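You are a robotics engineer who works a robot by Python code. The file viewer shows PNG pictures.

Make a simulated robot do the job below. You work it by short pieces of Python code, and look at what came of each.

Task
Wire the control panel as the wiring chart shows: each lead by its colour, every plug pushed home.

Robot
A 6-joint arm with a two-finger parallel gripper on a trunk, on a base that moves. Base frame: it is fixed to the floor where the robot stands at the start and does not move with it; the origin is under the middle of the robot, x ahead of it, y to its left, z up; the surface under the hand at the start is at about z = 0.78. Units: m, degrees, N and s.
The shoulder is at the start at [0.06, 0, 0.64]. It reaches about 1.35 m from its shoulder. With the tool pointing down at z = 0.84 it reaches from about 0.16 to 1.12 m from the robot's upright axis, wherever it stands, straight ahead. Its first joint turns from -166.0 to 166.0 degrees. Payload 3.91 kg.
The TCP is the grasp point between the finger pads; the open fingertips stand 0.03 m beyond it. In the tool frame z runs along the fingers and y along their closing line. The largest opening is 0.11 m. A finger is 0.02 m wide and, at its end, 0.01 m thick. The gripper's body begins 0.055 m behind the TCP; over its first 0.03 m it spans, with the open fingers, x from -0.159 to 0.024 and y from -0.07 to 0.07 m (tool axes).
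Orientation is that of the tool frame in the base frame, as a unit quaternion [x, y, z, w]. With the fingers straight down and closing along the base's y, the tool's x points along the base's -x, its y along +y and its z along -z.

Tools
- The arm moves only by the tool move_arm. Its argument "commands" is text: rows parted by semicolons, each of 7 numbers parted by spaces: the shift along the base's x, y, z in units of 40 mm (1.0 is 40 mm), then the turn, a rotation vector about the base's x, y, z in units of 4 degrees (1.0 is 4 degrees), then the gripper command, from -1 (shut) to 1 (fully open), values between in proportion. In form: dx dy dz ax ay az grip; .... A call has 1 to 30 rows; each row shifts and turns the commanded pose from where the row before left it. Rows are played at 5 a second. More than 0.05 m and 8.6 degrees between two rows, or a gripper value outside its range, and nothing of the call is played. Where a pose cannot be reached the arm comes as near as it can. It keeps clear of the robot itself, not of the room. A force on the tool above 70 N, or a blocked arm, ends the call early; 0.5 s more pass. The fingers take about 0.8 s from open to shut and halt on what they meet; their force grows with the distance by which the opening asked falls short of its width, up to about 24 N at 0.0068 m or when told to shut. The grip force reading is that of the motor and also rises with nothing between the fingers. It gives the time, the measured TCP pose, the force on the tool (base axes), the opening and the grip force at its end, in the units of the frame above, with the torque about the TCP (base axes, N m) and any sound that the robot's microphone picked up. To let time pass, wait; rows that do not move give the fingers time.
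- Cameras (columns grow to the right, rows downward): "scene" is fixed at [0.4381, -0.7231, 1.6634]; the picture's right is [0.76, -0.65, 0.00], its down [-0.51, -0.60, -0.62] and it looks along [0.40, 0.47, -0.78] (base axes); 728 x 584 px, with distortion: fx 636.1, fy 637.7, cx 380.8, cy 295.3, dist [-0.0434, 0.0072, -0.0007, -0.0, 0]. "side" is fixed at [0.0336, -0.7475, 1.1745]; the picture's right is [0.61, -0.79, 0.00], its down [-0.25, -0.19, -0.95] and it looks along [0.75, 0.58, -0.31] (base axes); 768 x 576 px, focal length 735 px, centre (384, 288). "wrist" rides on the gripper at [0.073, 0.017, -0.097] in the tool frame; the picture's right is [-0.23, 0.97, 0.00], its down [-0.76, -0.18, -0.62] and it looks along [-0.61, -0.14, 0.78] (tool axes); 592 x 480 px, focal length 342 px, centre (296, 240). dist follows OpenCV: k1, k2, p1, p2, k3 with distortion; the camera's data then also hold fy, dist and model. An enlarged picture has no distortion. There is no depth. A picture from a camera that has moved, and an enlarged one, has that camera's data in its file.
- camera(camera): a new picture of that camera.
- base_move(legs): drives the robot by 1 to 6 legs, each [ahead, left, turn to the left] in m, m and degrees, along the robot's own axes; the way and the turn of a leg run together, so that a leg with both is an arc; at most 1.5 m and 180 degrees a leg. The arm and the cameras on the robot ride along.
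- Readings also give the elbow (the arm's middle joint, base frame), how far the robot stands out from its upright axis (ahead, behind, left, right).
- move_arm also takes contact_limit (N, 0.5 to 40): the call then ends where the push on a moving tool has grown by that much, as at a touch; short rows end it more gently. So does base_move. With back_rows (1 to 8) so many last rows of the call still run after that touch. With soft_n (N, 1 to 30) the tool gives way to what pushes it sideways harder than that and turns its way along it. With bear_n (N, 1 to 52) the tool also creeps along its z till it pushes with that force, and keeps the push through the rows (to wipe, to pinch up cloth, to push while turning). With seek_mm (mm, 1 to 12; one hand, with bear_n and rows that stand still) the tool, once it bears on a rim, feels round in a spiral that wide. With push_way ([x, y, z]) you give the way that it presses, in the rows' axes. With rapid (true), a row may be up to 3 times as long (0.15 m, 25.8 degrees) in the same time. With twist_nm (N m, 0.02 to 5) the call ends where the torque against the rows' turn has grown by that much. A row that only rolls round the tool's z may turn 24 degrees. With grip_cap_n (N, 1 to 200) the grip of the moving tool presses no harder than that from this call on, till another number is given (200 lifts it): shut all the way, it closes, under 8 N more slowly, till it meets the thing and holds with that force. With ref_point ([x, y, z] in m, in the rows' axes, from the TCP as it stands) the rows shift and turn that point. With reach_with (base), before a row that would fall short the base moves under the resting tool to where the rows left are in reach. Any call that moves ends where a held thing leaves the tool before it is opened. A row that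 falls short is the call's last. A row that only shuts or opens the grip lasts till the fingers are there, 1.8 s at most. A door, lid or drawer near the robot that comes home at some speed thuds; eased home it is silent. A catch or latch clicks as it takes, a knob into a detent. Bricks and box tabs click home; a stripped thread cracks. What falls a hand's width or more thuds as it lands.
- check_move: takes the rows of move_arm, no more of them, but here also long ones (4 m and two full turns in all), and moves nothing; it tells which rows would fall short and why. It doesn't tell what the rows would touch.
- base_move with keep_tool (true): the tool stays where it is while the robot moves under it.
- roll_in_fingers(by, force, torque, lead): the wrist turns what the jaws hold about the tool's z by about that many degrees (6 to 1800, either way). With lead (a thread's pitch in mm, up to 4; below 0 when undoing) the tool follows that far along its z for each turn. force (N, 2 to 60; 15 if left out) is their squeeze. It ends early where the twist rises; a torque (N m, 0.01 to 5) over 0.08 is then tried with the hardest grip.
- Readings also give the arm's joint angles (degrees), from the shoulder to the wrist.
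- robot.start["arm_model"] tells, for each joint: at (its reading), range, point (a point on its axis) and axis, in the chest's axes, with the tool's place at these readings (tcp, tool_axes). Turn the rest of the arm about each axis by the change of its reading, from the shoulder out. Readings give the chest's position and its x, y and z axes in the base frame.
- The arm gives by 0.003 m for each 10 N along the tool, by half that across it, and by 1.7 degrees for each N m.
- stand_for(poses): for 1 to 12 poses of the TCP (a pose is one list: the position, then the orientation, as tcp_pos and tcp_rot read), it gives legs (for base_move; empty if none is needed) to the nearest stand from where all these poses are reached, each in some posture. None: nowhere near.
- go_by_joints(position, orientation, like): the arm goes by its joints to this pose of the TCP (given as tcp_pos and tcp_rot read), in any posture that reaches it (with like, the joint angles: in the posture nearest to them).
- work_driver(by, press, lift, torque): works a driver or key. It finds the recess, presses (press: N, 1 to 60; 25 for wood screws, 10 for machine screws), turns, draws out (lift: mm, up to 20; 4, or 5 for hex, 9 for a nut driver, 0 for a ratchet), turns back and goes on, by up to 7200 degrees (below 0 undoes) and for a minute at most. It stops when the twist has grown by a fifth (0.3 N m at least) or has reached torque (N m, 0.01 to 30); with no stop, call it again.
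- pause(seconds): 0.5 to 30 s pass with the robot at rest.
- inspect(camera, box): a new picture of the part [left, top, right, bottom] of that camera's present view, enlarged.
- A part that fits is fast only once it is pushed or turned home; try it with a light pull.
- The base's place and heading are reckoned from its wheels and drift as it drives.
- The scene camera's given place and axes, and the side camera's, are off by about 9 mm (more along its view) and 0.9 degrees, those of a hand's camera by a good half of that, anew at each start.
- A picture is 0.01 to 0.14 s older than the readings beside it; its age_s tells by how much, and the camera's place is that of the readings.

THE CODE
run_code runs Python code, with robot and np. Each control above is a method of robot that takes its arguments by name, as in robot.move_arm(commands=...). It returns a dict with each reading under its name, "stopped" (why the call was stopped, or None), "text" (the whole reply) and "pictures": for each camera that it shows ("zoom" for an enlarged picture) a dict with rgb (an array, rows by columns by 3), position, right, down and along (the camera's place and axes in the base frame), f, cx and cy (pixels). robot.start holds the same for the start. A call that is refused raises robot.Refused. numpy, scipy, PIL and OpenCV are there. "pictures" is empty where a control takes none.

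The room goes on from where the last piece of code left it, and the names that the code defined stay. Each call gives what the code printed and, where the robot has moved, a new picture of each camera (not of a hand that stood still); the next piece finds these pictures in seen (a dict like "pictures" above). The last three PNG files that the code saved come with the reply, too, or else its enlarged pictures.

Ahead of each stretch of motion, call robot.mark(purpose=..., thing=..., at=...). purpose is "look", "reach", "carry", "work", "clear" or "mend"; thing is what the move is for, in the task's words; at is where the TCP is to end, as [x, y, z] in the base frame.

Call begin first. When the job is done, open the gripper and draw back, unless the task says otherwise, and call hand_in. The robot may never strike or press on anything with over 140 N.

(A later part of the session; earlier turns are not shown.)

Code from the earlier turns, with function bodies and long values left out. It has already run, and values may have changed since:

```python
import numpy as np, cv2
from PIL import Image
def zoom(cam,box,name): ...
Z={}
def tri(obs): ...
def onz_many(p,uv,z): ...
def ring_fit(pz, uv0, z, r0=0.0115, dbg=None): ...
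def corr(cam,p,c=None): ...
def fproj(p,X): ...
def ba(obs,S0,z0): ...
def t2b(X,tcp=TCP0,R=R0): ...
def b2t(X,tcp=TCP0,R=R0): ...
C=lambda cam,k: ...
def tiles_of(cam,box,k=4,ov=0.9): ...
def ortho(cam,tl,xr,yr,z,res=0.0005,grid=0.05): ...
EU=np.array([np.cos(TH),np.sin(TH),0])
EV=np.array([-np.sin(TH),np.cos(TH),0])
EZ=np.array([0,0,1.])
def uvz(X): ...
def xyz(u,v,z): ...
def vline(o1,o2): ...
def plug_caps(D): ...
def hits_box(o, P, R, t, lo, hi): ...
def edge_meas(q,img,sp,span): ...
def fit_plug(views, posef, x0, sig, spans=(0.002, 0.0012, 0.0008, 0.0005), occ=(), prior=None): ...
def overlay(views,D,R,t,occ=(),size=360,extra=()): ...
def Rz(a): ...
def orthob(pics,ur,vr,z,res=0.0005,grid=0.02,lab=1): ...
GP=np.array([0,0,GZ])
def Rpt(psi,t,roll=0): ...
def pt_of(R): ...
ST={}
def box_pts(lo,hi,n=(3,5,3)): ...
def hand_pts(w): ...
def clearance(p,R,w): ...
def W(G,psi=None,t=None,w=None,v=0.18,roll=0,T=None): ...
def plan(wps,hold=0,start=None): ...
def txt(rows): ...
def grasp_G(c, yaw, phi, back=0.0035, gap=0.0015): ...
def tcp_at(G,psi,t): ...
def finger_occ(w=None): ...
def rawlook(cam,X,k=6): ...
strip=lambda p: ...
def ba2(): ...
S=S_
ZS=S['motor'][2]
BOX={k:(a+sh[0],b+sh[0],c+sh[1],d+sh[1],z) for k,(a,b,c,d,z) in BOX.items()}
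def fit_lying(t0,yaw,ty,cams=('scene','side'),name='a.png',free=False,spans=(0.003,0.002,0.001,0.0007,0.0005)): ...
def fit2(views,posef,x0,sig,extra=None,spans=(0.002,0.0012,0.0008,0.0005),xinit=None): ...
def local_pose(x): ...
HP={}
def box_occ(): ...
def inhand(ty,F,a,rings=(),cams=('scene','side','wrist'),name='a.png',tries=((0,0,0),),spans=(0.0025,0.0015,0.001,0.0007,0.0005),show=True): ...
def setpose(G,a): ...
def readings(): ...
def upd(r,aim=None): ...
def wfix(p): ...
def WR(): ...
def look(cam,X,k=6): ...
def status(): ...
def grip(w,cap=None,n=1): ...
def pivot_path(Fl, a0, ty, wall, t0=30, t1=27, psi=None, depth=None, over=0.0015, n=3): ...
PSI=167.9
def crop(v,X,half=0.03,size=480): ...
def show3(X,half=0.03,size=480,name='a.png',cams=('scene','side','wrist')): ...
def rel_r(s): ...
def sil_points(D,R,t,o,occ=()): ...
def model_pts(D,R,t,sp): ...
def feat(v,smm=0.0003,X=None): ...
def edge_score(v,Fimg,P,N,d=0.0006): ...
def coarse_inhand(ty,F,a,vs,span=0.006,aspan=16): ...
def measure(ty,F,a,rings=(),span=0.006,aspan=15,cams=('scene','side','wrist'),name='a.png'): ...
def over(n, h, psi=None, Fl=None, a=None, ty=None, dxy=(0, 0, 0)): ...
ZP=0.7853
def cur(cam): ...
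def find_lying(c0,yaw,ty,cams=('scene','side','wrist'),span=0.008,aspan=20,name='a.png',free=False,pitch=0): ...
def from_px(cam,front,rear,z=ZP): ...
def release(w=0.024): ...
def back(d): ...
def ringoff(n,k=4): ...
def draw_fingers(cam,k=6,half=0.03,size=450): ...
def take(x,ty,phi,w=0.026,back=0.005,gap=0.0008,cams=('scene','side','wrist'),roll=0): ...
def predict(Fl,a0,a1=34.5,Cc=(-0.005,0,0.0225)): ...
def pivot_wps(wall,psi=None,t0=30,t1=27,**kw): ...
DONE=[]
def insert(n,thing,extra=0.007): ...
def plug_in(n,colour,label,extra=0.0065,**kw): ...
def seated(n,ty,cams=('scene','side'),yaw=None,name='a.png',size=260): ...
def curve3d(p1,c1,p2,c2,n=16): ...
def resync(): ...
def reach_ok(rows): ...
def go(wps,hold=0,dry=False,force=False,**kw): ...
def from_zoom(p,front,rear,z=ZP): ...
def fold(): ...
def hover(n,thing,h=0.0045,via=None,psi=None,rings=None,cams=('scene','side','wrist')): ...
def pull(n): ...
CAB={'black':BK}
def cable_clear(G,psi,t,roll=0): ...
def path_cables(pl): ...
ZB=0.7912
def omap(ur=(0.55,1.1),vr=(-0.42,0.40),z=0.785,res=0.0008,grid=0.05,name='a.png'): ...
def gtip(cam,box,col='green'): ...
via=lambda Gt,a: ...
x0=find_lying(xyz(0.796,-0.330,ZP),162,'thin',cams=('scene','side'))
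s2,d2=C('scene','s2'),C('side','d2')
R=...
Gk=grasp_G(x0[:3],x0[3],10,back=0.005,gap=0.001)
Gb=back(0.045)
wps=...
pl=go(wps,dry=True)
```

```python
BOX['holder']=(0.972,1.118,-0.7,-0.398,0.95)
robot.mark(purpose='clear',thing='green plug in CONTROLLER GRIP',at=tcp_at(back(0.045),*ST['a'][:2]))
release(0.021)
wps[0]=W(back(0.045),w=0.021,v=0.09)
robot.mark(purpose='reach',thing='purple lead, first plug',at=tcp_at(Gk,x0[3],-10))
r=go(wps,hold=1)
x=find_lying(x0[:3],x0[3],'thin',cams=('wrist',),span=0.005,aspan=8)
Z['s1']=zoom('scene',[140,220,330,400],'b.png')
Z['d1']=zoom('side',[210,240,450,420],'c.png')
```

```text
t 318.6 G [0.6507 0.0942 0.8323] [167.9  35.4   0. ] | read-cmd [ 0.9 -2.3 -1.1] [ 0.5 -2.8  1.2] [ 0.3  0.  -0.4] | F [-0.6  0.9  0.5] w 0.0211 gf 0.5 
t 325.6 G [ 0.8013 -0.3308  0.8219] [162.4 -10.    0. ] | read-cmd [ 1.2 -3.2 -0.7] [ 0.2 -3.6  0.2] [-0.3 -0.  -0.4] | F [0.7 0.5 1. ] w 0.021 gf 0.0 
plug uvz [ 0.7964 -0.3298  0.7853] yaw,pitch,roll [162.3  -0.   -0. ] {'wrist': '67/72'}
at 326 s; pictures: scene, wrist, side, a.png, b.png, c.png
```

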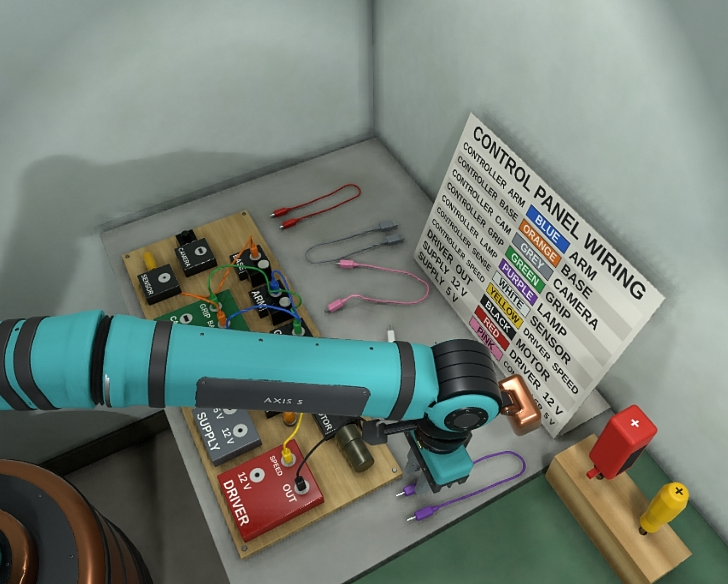

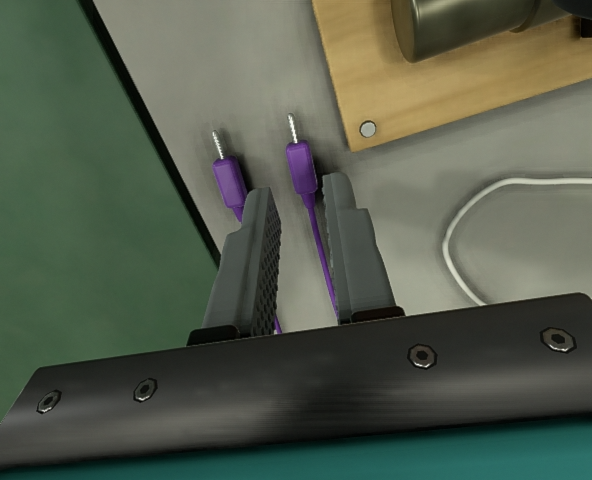

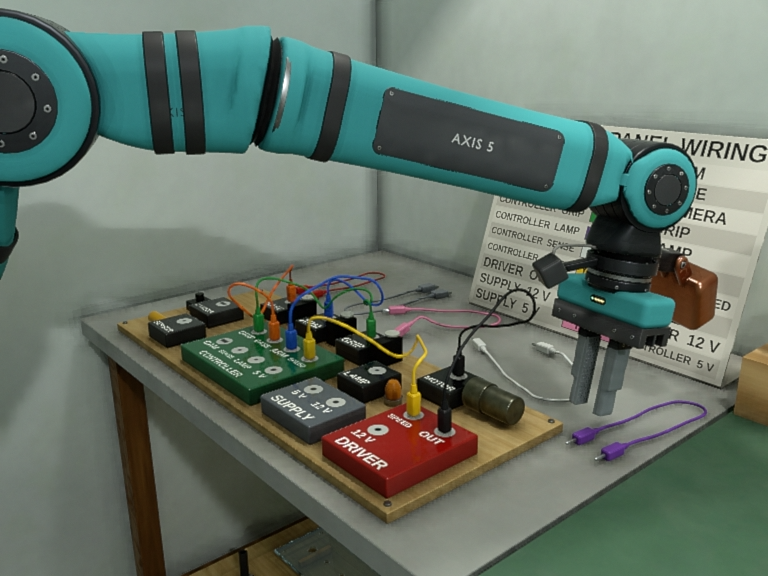

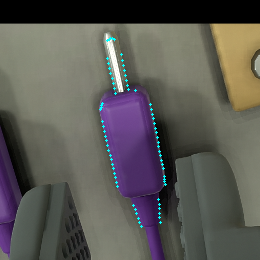

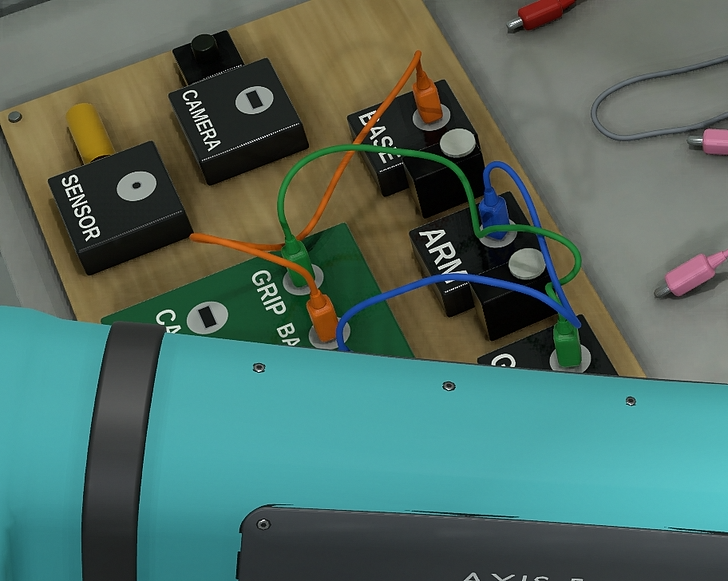

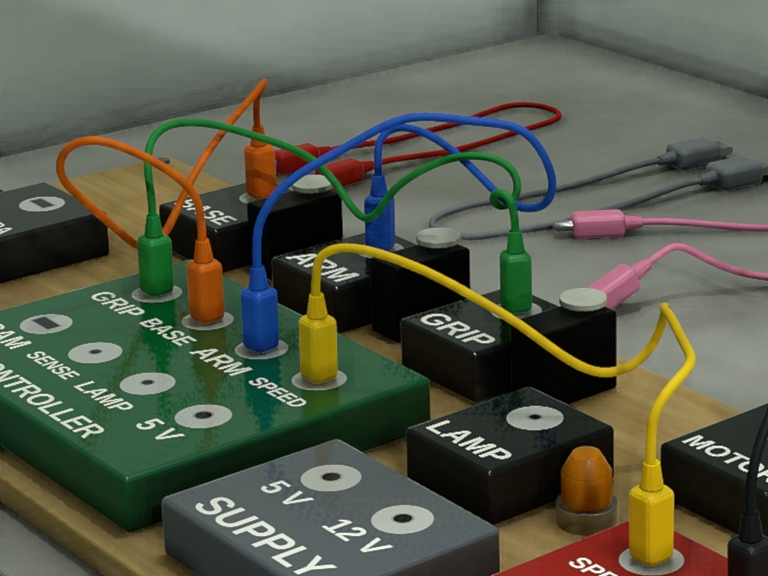

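```python
s1,d1=C('scene','s1'),C('side','d1')
CAB['green']=curve3d(s1,[(288,235),(281,205),(290,172),(320,151),(370,147),(425,155),(462,176),(474,210),(480,231),(510,228),(550,235),(575,255),(574,277),(555,286),(549,297),(562,315)],d1,[(152,215),(148,170),(155,133),(185,122),(240,132),(295,153),(330,180),(352,207),(370,217),(400,185),(445,160),(490,158),(515,175),(516,197),(497,200),(515,230)],n=20)
CAB['orange']=curve3d(s1,[(318,292),(300,268),(265,253),(225,242),(193,236),(215,241),(255,247),(295,244),(325,200),(360,140),(395,90),(418,52),(424,80)],d1,[(203,240),(195,200),(160,163),(115,145),(75,143),(60,172),(85,205),(130,243),(165,237),(200,165),(235,115),(265,80),(258,130)],n=20)
for k in ('green','orange'): print(k,np.round(uvz(CAB[k]),3).tolist())
xm=(2*x+x0)/3; xm[2]=ZP
take(xm,'thin',10,w=0.021,gap=0.001)
```

```text
green [[0.657, 0.096, 0.848], [0.658, 0.097, 0.862], [0.661, 0.098, 0.876], [0.671, 0.109, 0.878], [0.686, 0.115, 0.878], [0.7, 0.115, 0.873], [0.713, 0.113, 0.868], [0.727, 0.11, 0.861], [0.74, 0.106, 0.853], [0.749, 0.1, 0.842], [0.751, 0.088, 0.835], [0.748, 0.069, 0.834], [0.748, 0.051, 0.847], [0.754, 0.039, 0.858], [0.761, 0.026, 0.867], [0.77, 0.016, 0.868], [0.777, 0.004, 0.864], [0.772, -0.005, 0.856], [0.757, -0.012, 0.859], [0.76, -0.018, 0.848]]
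orange [[0.658, 0.055, 0.848], [0.655, 0.054, 0.863], [0.648, 0.057, 0.875], [0.636, 0.061, 0.886], [0.627, 0.067, 0.892], [0.614, 0.077, 0.892], [0.616, 0.091, 0.876], [0.627, 0.096, 0.86], [0.641, 0.099, 0.845], [0.655, 0.101, 0.835], [0.671, 0.116, 0.828], [0.685, 0.131, 0.824], [0.69, 0.123, 0.841], [0.696, 0.118, 0.856], [0.708, 0.126, 0.86], [0.722, 0.132, 0.869], [0.736, 0.142, 0.871], [0.751, 0.156, 0.872], [0.758, 0.164, 0.864], [0.758, 0.167, 0.847]]
t 326.9 G [ 0.8013 -0.3304  0.787 ] [162.3 -10.    0. ] | read-cmd [ 1.6 -3.6 -1. ] [ 1.6 -1.8 -0.4] [-0.2 -0.1 -0.4] | F [-0.1  0.3  0.4] w 0.021 gf 0.2 
t 327.8 G [ 0.8013 -0.3304  0.787 ] [162.3 -10.    0. ] | read-cmd [ 1.3 -1.9  0.2] [ 1.9 -2.3 -0.8] [-0.2 -0.2 -0.4] | F [0.  0.2 0. ] w 0.0118 gf 4.8 
  expected F [16.9  0.  29.9]
  inhand F [17.33 -0.23 29.76] a,yaw,roll [80.3 -0.3 -0.6] dp [ 0.33 -0.77 -0.07] {'scene': '34/41', 'side': '41/47', 'wrist': '28/35'} sd [0.26 0.62] 0.42
  tip uvz [ 0.7705 -0.3286  0.7855] axis [-0.996   0.0887  0.0051] finger gap mm 7.2 g 17.8
at 328 s; pictures: scene, wrist, side, a.png
```

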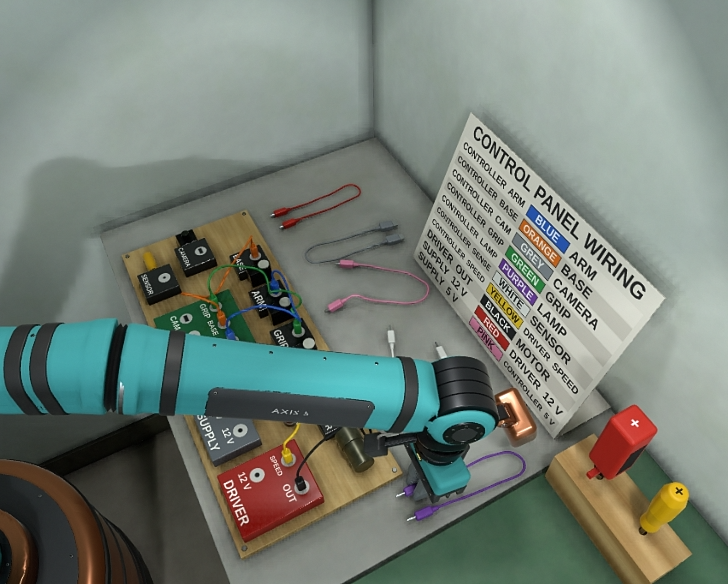

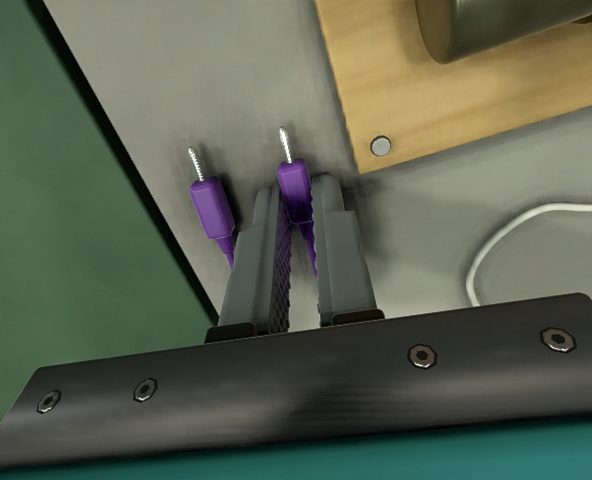

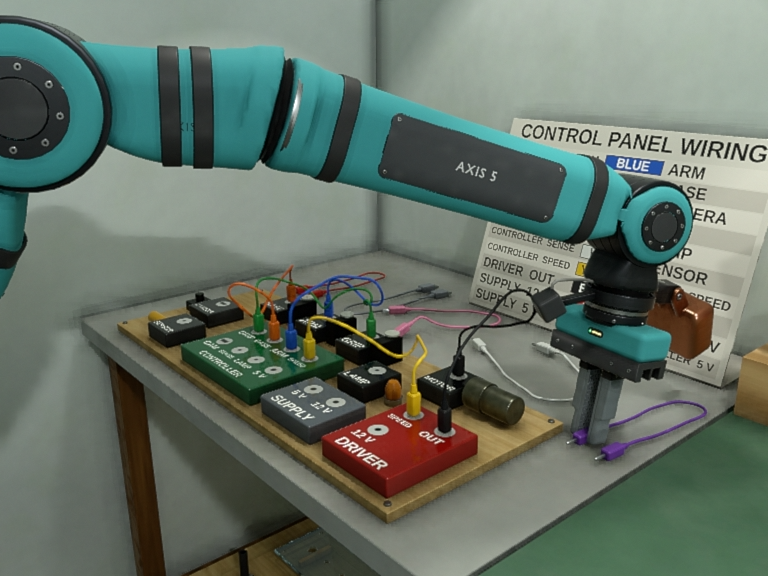

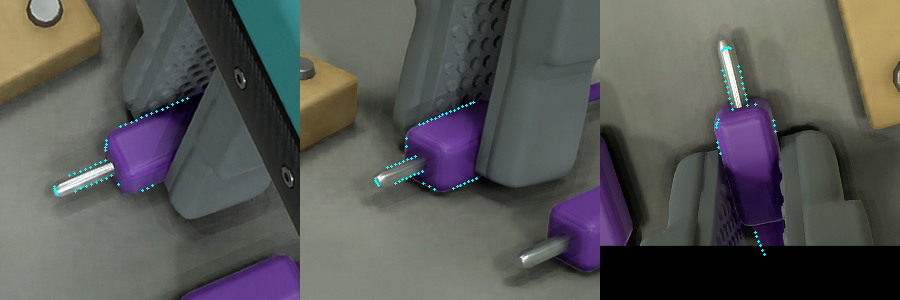

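```python
x=inhand('thin',HP['Fl']+[0.001,0,0],HP['a'],spans=(0.002,0.0012,0.0008,0.0005))
vs=HP['vs']; Image.fromarray(np.hstack([crop(v,HP['Fw'],0.022,420) for v in vs])).save('b.png')
print(ST['r']['grip_width'],ST['r']['grip_force'])
```

```text
inhand F [18.59 -0.24 30.18] a,yaw,roll [79.9 -0.1 -0.6] dp [ 1.49 -0.85  0.08] {'scene': '37/45', 'side': '41/49', 'wrist': '36/39'} sd [0.27 0.6 ] 0.48
  tip uvz [ 0.7704 -0.3285  0.7854] axis [-0.9958  0.0914 -0.0013] finger gap mm 8.5 g 19.2
0.0118 4.8
at 328 s; pictures: a.png, b.png
```

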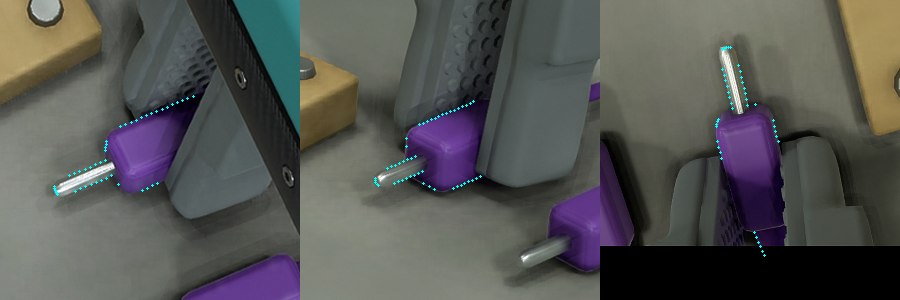

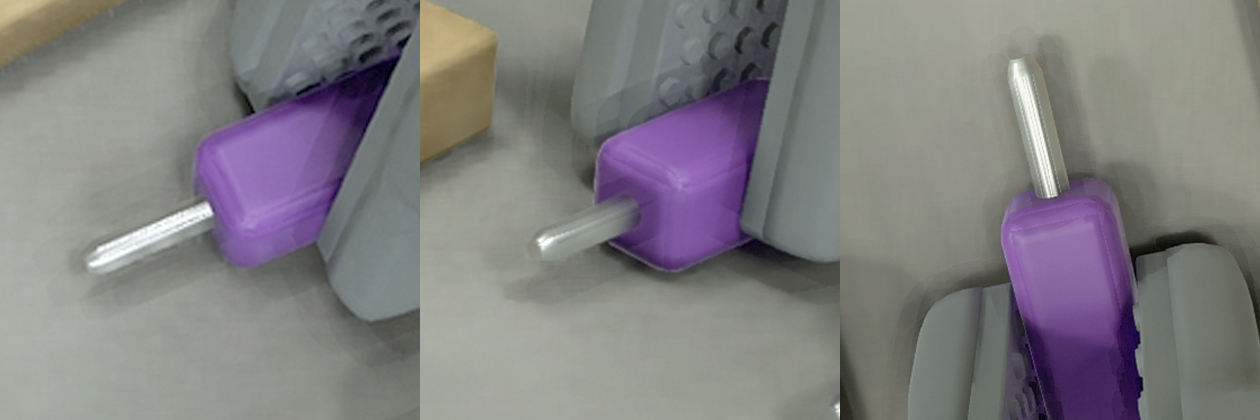

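```python
fold()
wps=[W(ST['G']+EZ*0.03+EU*0.005,None,-8,v=0.08),W(xyz(0.83,-0.335,0.98),PSI,8,v=0.18),W(xyz(0.82,-0.31,1.13),PSI,20,v=0.16),W(xyz(0.80,-0.19,1.14),PSI,24,v=0.12)]
pl=go(wps,dry=True); print(path_cables(pl))
robot.mark(purpose='carry',thing='purple lead, over the white lead',at=tcp_at(wps[-1]['G'],PSI,24))
r=go(wps,hold=3)
a=gtip('scene',[320,320,480,470]); b=gtip('side',[440,280,660,445])
Image.fromarray(np.hstack([a['rgb'][:576],b['rgb'][:576]])).save('a.png'); print(a['rgb'].shape,b['rgb'].shape)
```

```text
19 rows {'finger': (0.0074, 'table'), 'body': (0.0598, 'can'), 'copper': (0.0208, 'holder'), 'cam': (0.094, 'can'), 'wrist': (0.082, 'holder')} every row is in reach
{'black/cam': -3}
t 332.3 G [ 0.8  -0.19  1.14] [167.9  24.    0. ] | read-cmd [-1.1 -1.3  0.2] [-1.2 -1.7  0.5] [-0.  -0.3 -0.4] | F [-0.2  0.2 -0.3] w 0.0114 gf 9.9 
(581, 728, 3) (576, 768, 3)
at 333 s; pictures: scene, wrist, side, a.png
```

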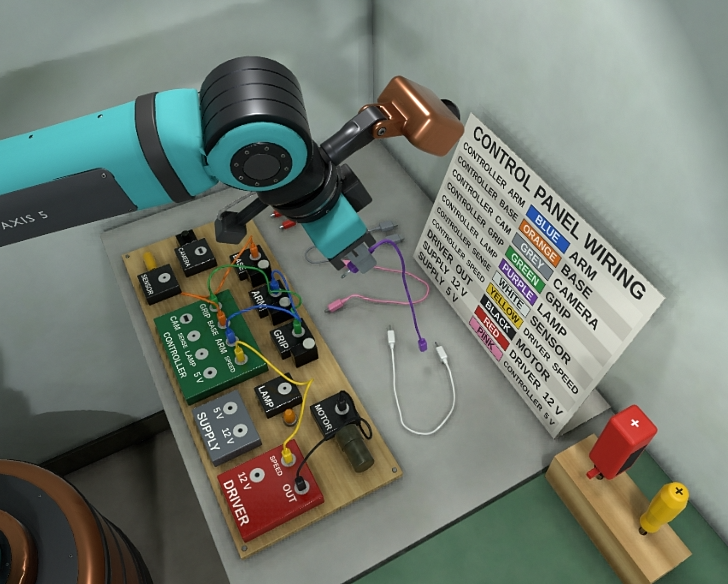

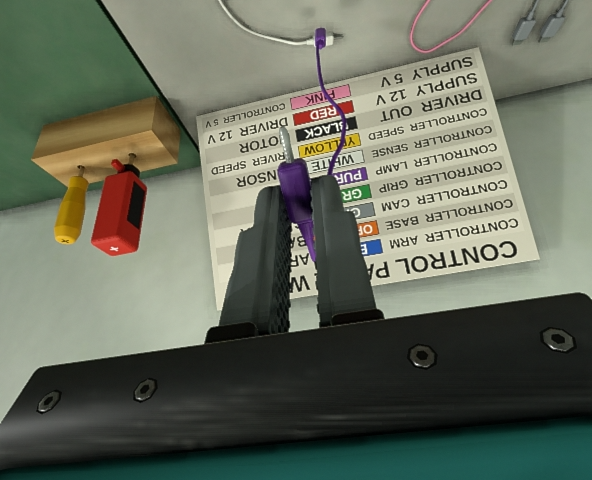

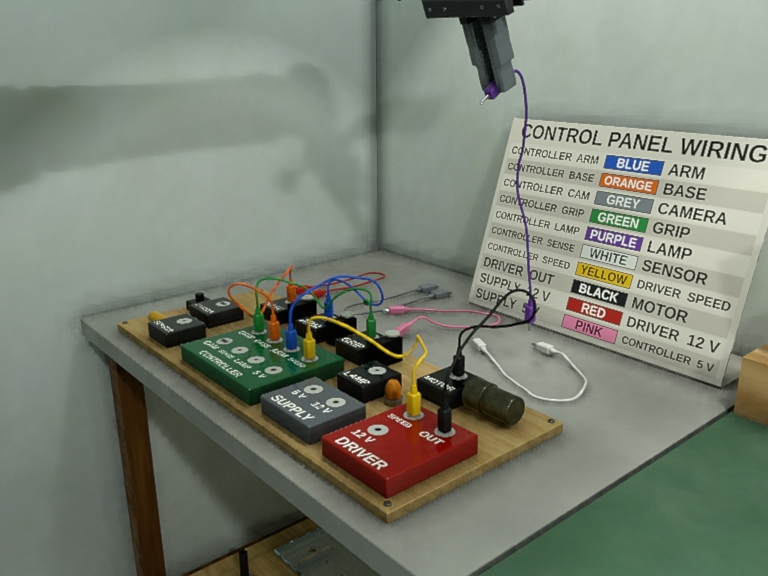

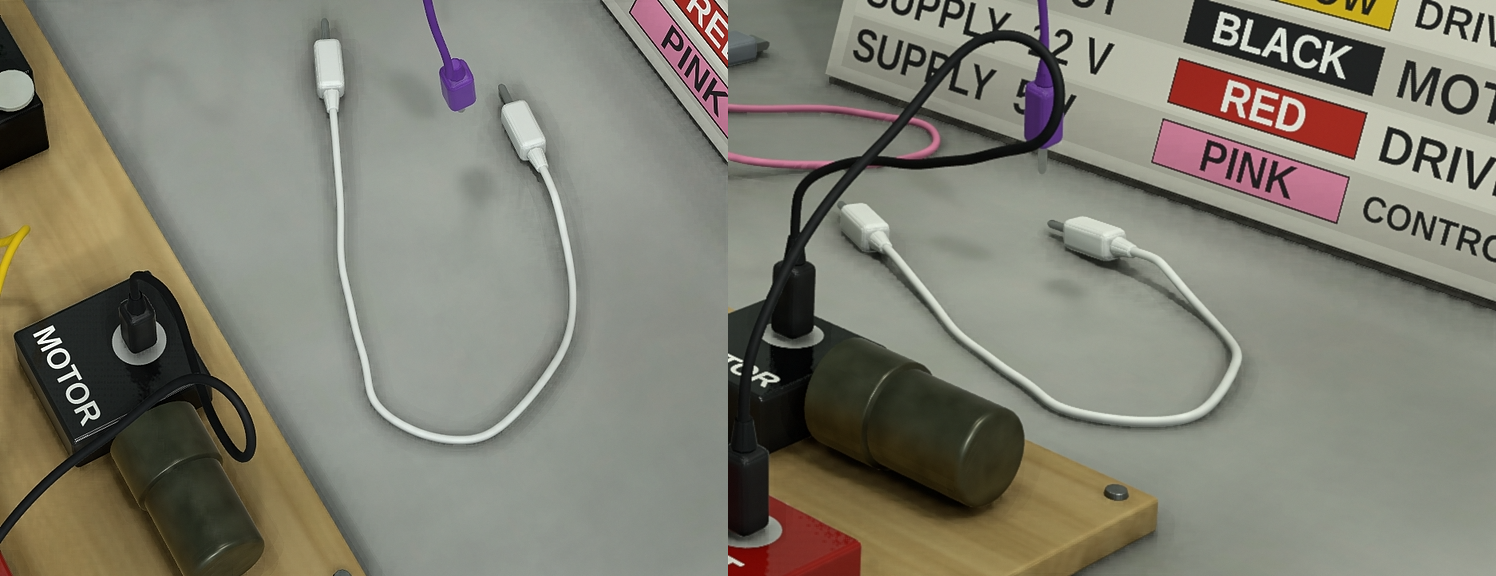

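```python
X=tri([(a,(461,112)),(b,(1042-728,173))])[0]
print(uvz(X),uvz(X-ST['G']))
p=omap(ur=(0.62,1.05),vr=(-0.35,0.2),res=0.0007)
```

```text
[ 0.9212 -0.1531  0.8216] [ 0.1212  0.0369 -0.3184]
at 335 s; pictures: a.png
```

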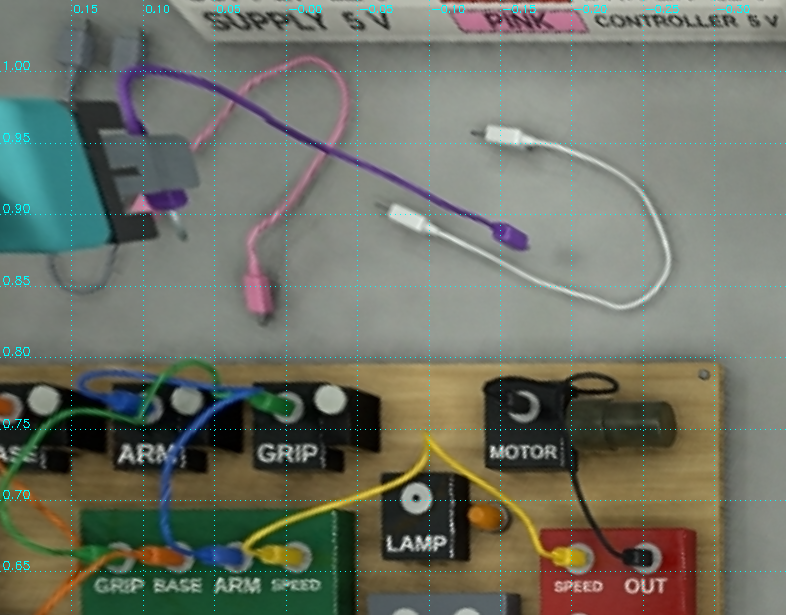

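```python
def low_pt(cam,box,hr=(125,150)):
    p=corr(cam,robot.inspect(camera=cam,box=box)['pictures']['zoom']); hsv=cv2.cvtColor(p['rgb'],cv2.COLOR_RGB2HSV)
    m=((hsv[...,0]>hr[0])&(hsv[...,0]<hr[1])&(hsv[...,1]>110)&(hsv[...,2]>40)).astype(np.uint8)
    dt=cv2.distanceTransform(m,cv2.DIST_L2,3); ys,xs=np.nonzero(dt>0.6*dt.max())
    return p,(xs.mean(),ys.mean())
for i in range(6):
    A=low_pt('scene',[320,300,480,450]); B=low_pt('side',[440,260,660,425])
    X=tri([A,B])[0]; print(uvz(X),uvz(X-ST['G']))
```

```text
[ 0.8543 -0.1915  0.8386] [ 0.0543 -0.0015 -0.3014]
[ 0.8542 -0.1915  0.8386] [ 0.0542 -0.0015 -0.3014]
[ 0.8542 -0.1915  0.8386] [ 0.0542 -0.0015 -0.3014]
[ 0.8542 -0.1915  0.8386] [ 0.0542 -0.0015 -0.3014]
[ 0.8543 -0.1915  0.8386] [ 0.0543 -0.0015 -0.3014]
[ 0.8542 -0.1915  0.8386] [ 0.0542 -0.0015 -0.3014]
at 337 s; pictures: 886_zoom.png, 887_zoom.png, 888_zoom.png
```

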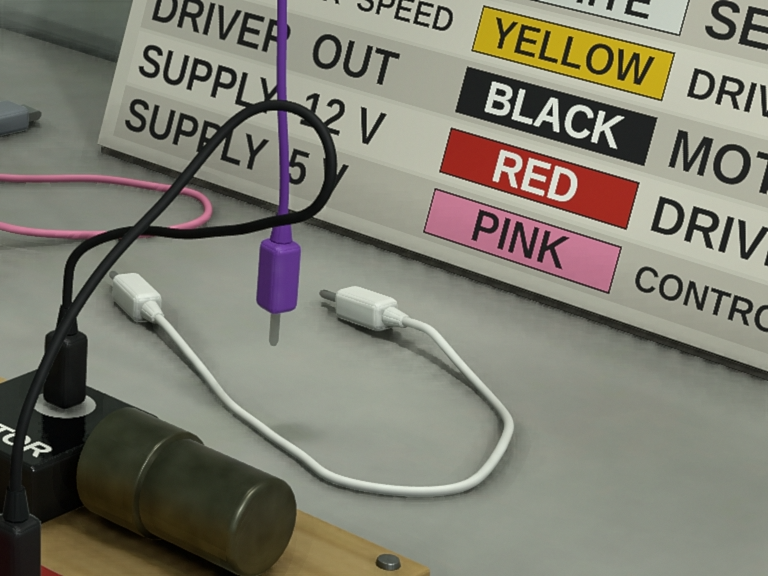

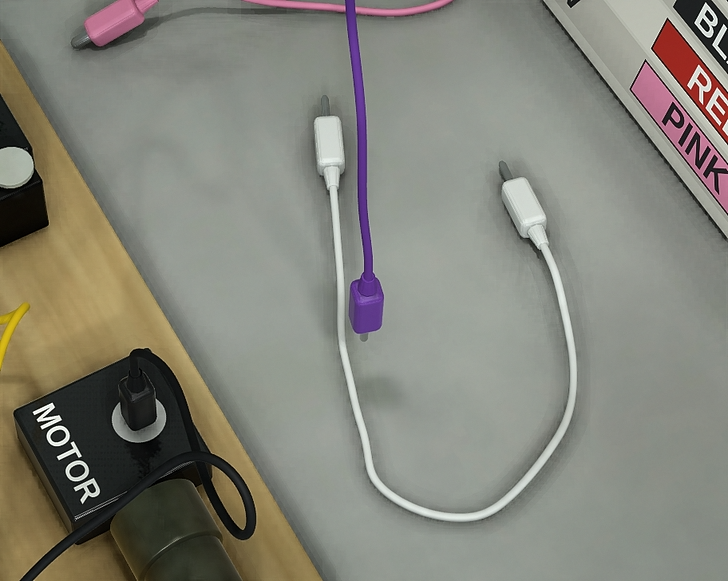

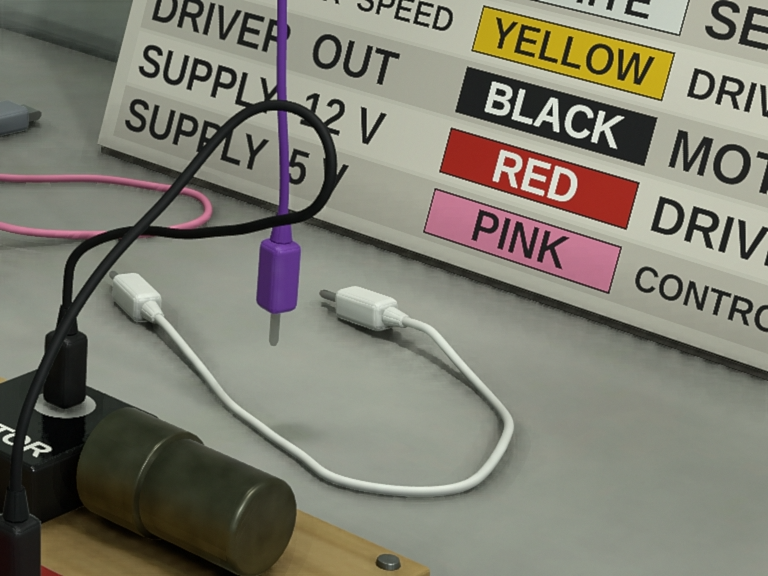

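```python
wall=xyz(0.795,-0.112,ZB)
pw_,pv,h=pivot_wps(wall,t0=28,t1=26,depth=0.006)
wps=[W(xyz(0.838,-0.213,1.112),PSI,26,v=0.05),W(xyz(0.85,-0.18,1.06),PSI,28,v=0.08),W(xyz(0.848,-0.125,0.94),PSI,28,v=0.13),W(pv[0][0]-h*0.008+EZ*0.024,PSI,28,v=0.13)]+pw_
pl=go(wps,dry=True); print(path_cables(pl))
robot.mark(purpose='carry',thing='purple plug, tipped upright at the board edge',at=tcp_at(pw_[-1]['G'],PSI,26))
r=go(wps)
Fp,ap=predict(HP['Fl'],HP['a'],33); measure('thin',Fp,ap,[],span=0.004,aspan=10)
```

```text
31 rows {'finger': (0.0155, 'board'), 'body': (0.0351, 'sv1'), 'copper': (0.1473, 'chart'), 'cam': (0.0497, 'sv1'), 'wrist': (0.1033, 'sv1')} every row is in reach
{'blue/body': -2, 'black/body': 3, 'yellow/cam': 2}
t 344.0 G [ 0.7936 -0.112   0.817 ] [167.9  26.    0. ] | read-cmd [-0.6 -2.4 -0.2] [-1.3 -2.2 -0.3] [-0.   0.  -0.3] | F [ 2.2  0.1 -0.2] w 0.0117 gf 6.0 
  coarse [((32.0), (5.0), (43.1), 23.0), ((30.8), (5.7), (43.1), 25.5), ((29.0), (5.7), (43.1), 28.0)]
  inhand F [ 5.01  0.15 43.44] a,yaw,roll [26.2  0.3  0.5] dp [-0.45 -0.29 -0.41] {'scene': '2/2', 'side': '22/22', 'wrist': '35/37'} sd [0.38 0.62] 0.59
  tip uvz [ 0.7966 -0.1121  0.7846] axis [-0.0041  0.006  -1.    ] finger gap mm 9.8 g 18.6
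at 344 s; pictures: scene, wrist, side, a.png
```

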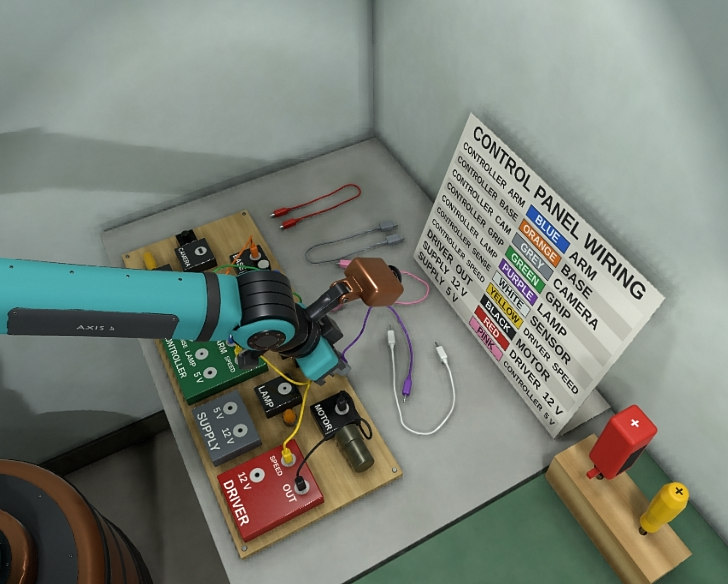

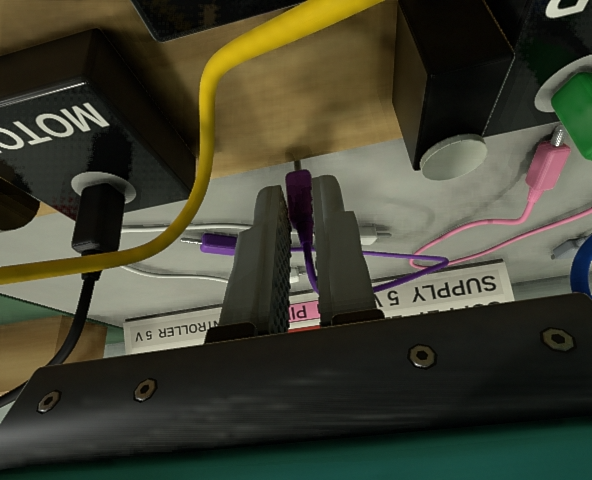

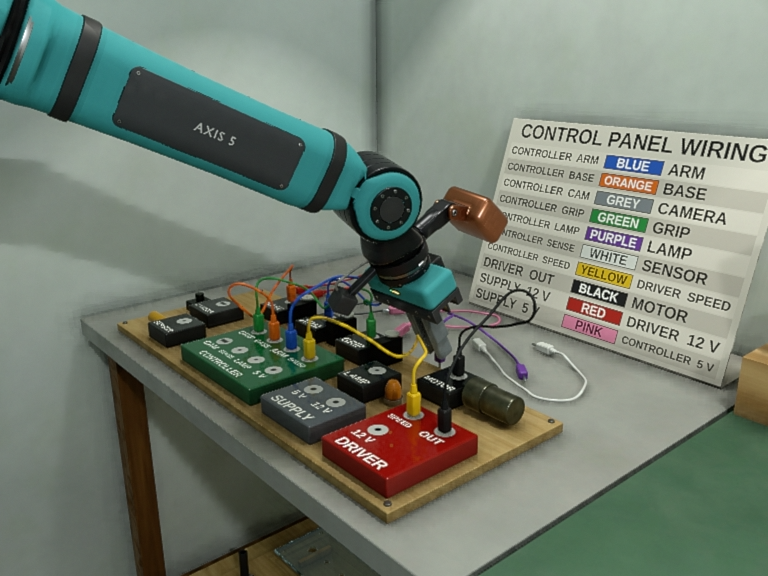

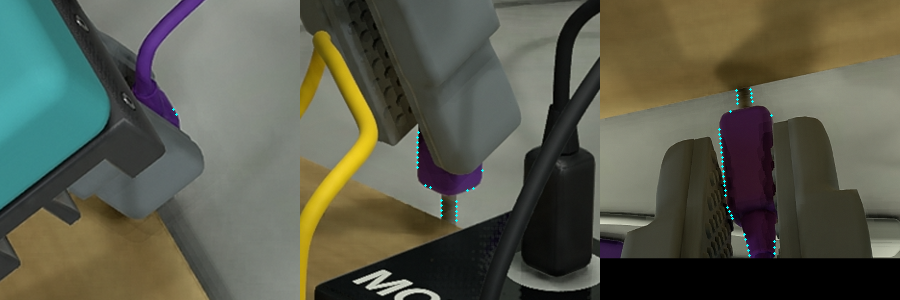

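```python
via=lambda Gt,a:[W(xyz(0.785,-0.112,0.885),PSI,a,v=0.10),W(xyz(0.71,-0.116,0.905),PSI,a,v=0.13),W(Gt-EU*0.024-EV*0.014+EZ*0.028,PSI,a,v=0.10),W(Gt-EU*0.018-EV*0.011+EZ*0.002,PSI,a,v=0.06)]
e=hover('lamp','purple plug to LAMP',via=via,psi=PSI)
```

```text
t 348.4 G [ 0.694  -0.1079  0.8496] [167.9  26.9   0. ] | read-cmd [-0.2 -0.6 -0.6] [-2.6 -3.3  1.3] [ 0.  -0.1 -0.5] | F [ 0.4 -0.2 -0.9] w 0.011 gf 23.7 
  ring lamp [0.51 0.19 0.  ] 10.48 85 True
  inhand F [ 5.43  0.2  43.1 ] a,yaw,roll [26.4  0.3  0. ] dp [-0.3  -0.2  -0.13] {'scene': '9/10', 'side': '29/30', 'wrist': '28/28'} sd [0.27 0.62] 0.31
  tip uvz [ 0.6971 -0.1078  0.8177] axis [ 0.0086  0.0047 -1.    ] finger gap mm 9.7 g 18.4
tip-socket [-0.7  -0.09  4.48] F moved [ 0.4  0.1 -0.3]
at 348 s; pictures: scene, wrist, side, a.png
```

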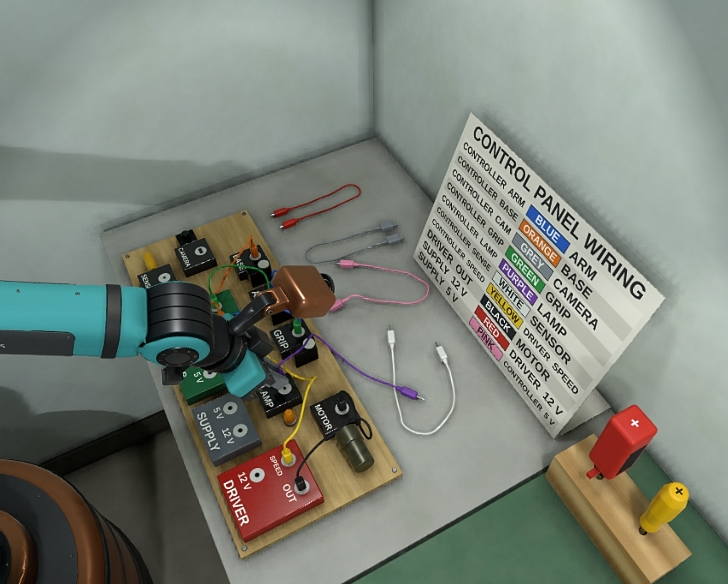

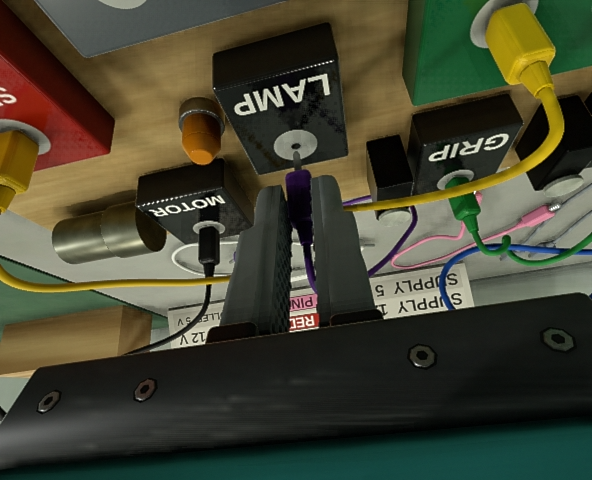

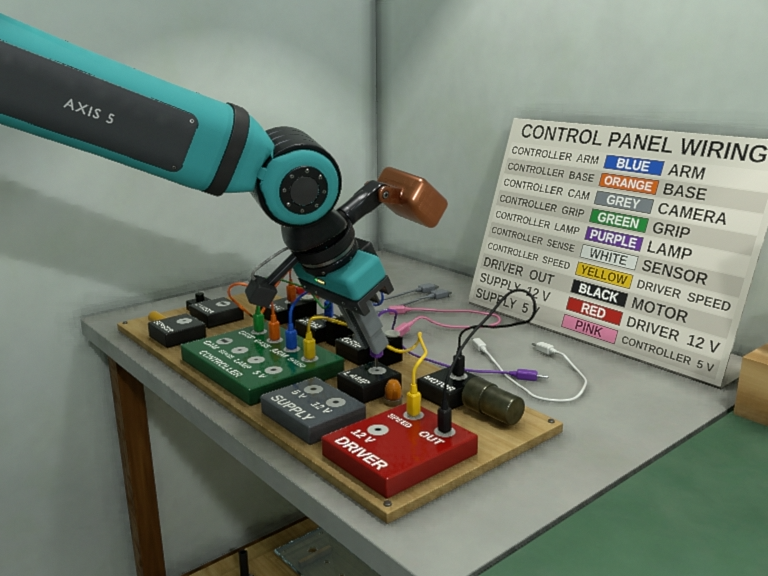

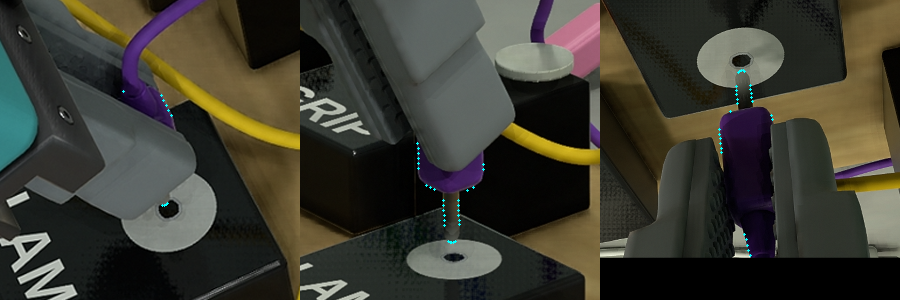

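```python
r=insert('lamp','purple plug into LAMP',0.0062); print(DONE)
c0,yaw=from_px('scene',(416,395),(403,390)); print(uvz(c0),yaw)
x0=find_lying(c0,yaw,'thin',cams=('scene','side'),free=True)
Z['s1']=zoom('scene',[340,330,480,445],'c.png')
```

```text
t 351.0 G [ 0.6947 -0.1078  0.8255] [167.9  26.9   0. ] | read-cmd [-1.8 -1.3  6.6] [-1.2 -2.3  7.2] [-0.   0.3 -0.2] | F [-0.   0.6 14.1] w 0.011 gf 23.5 
    heard: snap
t 352.3 G [ 0.6947 -0.1078  0.8336] [167.9  26.9   0. ] | read-cmd [-1.  -2.  -0.6] [-0.1 -2.5 -0.2] [ 0.  -0.4 -0.4] | F [-0.8  0.2 -3.8] w 0.011 gf 23.6 
HOLDS lamp
['drvout', 'motor', 'cspeed', 'drvspeed', 'base', 'cbase', 'arm', 'carm', 'grip', 'cgrip', 'lamp']
[ 0.8714 -0.1919  0.7853] 295.2256993559638
plug uvz [ 0.8706 -0.1929  0.7853] yaw,pitch,roll [292.3   0.5   0.2] {'scene': '59/69', 'side': '68/69'}
at 352 s; pictures: scene, wrist, side, b.png, a.png, c.png
```

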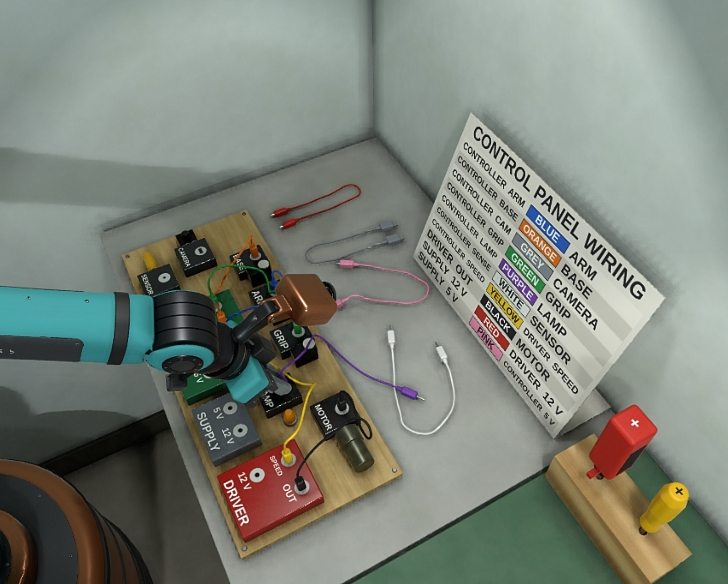

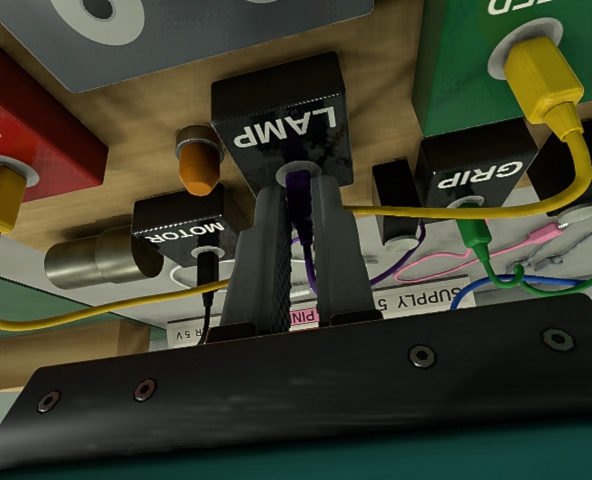

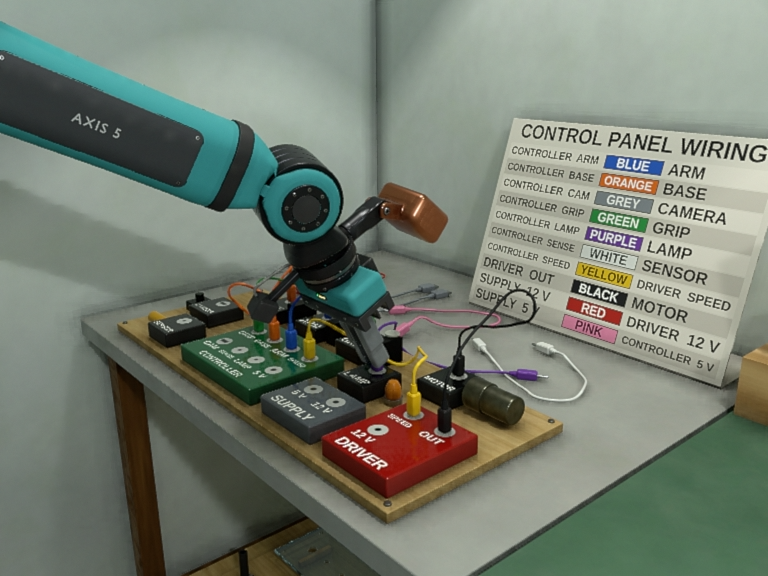

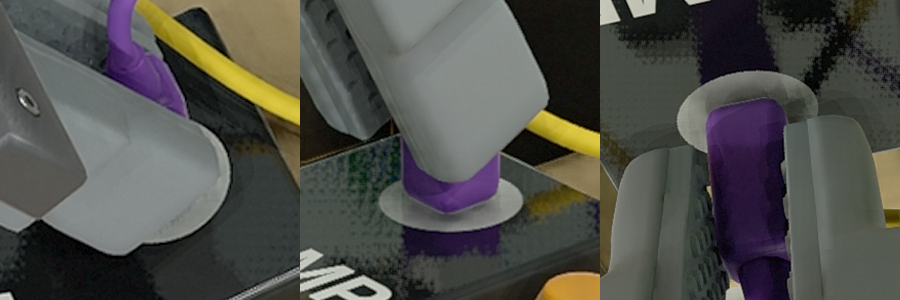

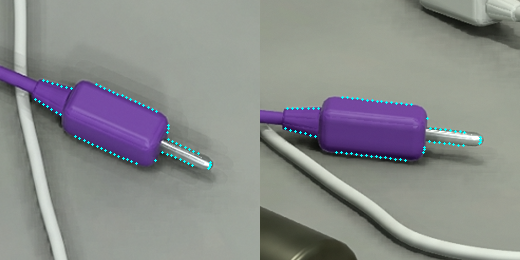

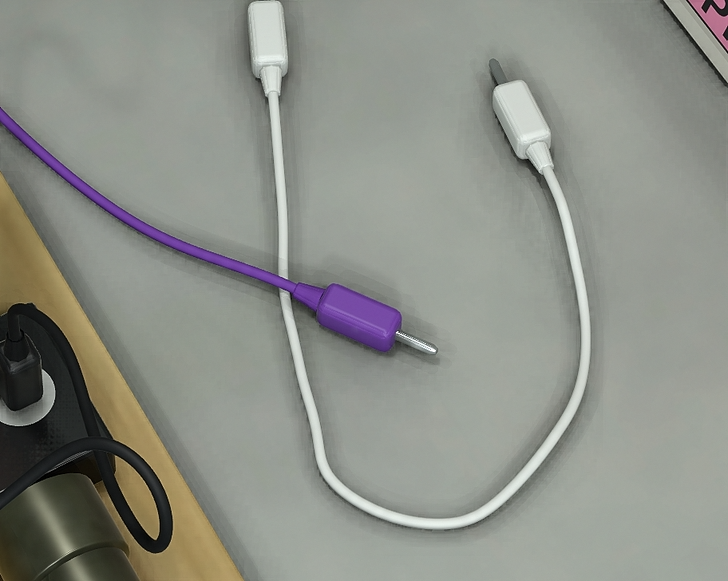

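```python
Gk=grasp_G(x0[:3],x0[3],0,back=0.005,gap=0.001); hh=Rz(x0[3])[:,0]
R=Rpt(x0[3],0); print(uvz(Gk),clearance(Gk-R@GP,R,0.02),cable_clear(Gk,x0[3],0))
robot.mark(purpose='clear',thing='purple plug in LAMP',at=tcp_at(back(0.04),*ST['a'][:2]))
release(0.021)
wps=[W(back(0.04),v=0.09),W(xyz(0.72,-0.125,0.945),195,18,v=0.14),W(xyz(0.85,-0.18,0.93),265,4,v=0.16),W(Gk+hh*0.005+EZ*0.035,x0[3],0,w=0.018,v=0.12)]
pl=go(wps,dry=True); print(path_cables(pl))
robot.mark(purpose='reach',thing='purple lead, second plug',at=tcp_at(Gk,x0[3],0))
r=go(wps,hold=1)
x=find_lying(x0[:3],x0[3],'thin',cams=('wrist',),span=0.005,aspan=8)
x1=find_lying(x0[:3],x0[3],'thin',cams=('side',),span=0.005,aspan=8,name='b.png')
```

```text
[ 0.8678 -0.1887  0.7853] {'finger': (0.001, 'table'), 'body': (0.0497, 'can'), 'copper': (0.0335, 'sv1'), 'cam': (0.12, 'table'), 'wrist': (0.134, 'can')} {}
t 353.1 G [ 0.6947 -0.1078  0.8326] [167.9  26.9   0. ] | read-cmd [-0.8 -0.7  0.4] [-0.2 -2.4  0.9] [ 0.  -0.4 -0.5] | F [ 0.5 -0.1 -0.1] w 0.0208 gf 0.0 
26 rows {'finger': (0.0158, 'led'), 'body': (0.0815, 'can'), 'copper': (0.0687, 'sv1'), 'cam': (0.0902, 'sup'), 'wrist': (0.1448, 'chart')} every row is in reach
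{'yellow/finger': -3}
t 359.0 G [ 0.8706 -0.1929  0.8203] [292.3   0.    0. ] | read-cmd [-0.5 -0.6 -0.1] [-1.2 -3.1  0.5] [-0.3  0.1 -0.5] | F [-0.5  0.1 -0.5] w 0.0181 gf 0.0 
plug uvz [ 0.872  -0.1926  0.7853] yaw,pitch,roll [292.5  -0.   -0. ] {'wrist': '67/70'}
plug uvz [ 0.8707 -0.1928  0.7853] yaw,pitch,roll [292.7  -0.   -0. ] {'side': '61/69'}
at 359 s; pictures: scene, wrist, side, a.png, b.png
```

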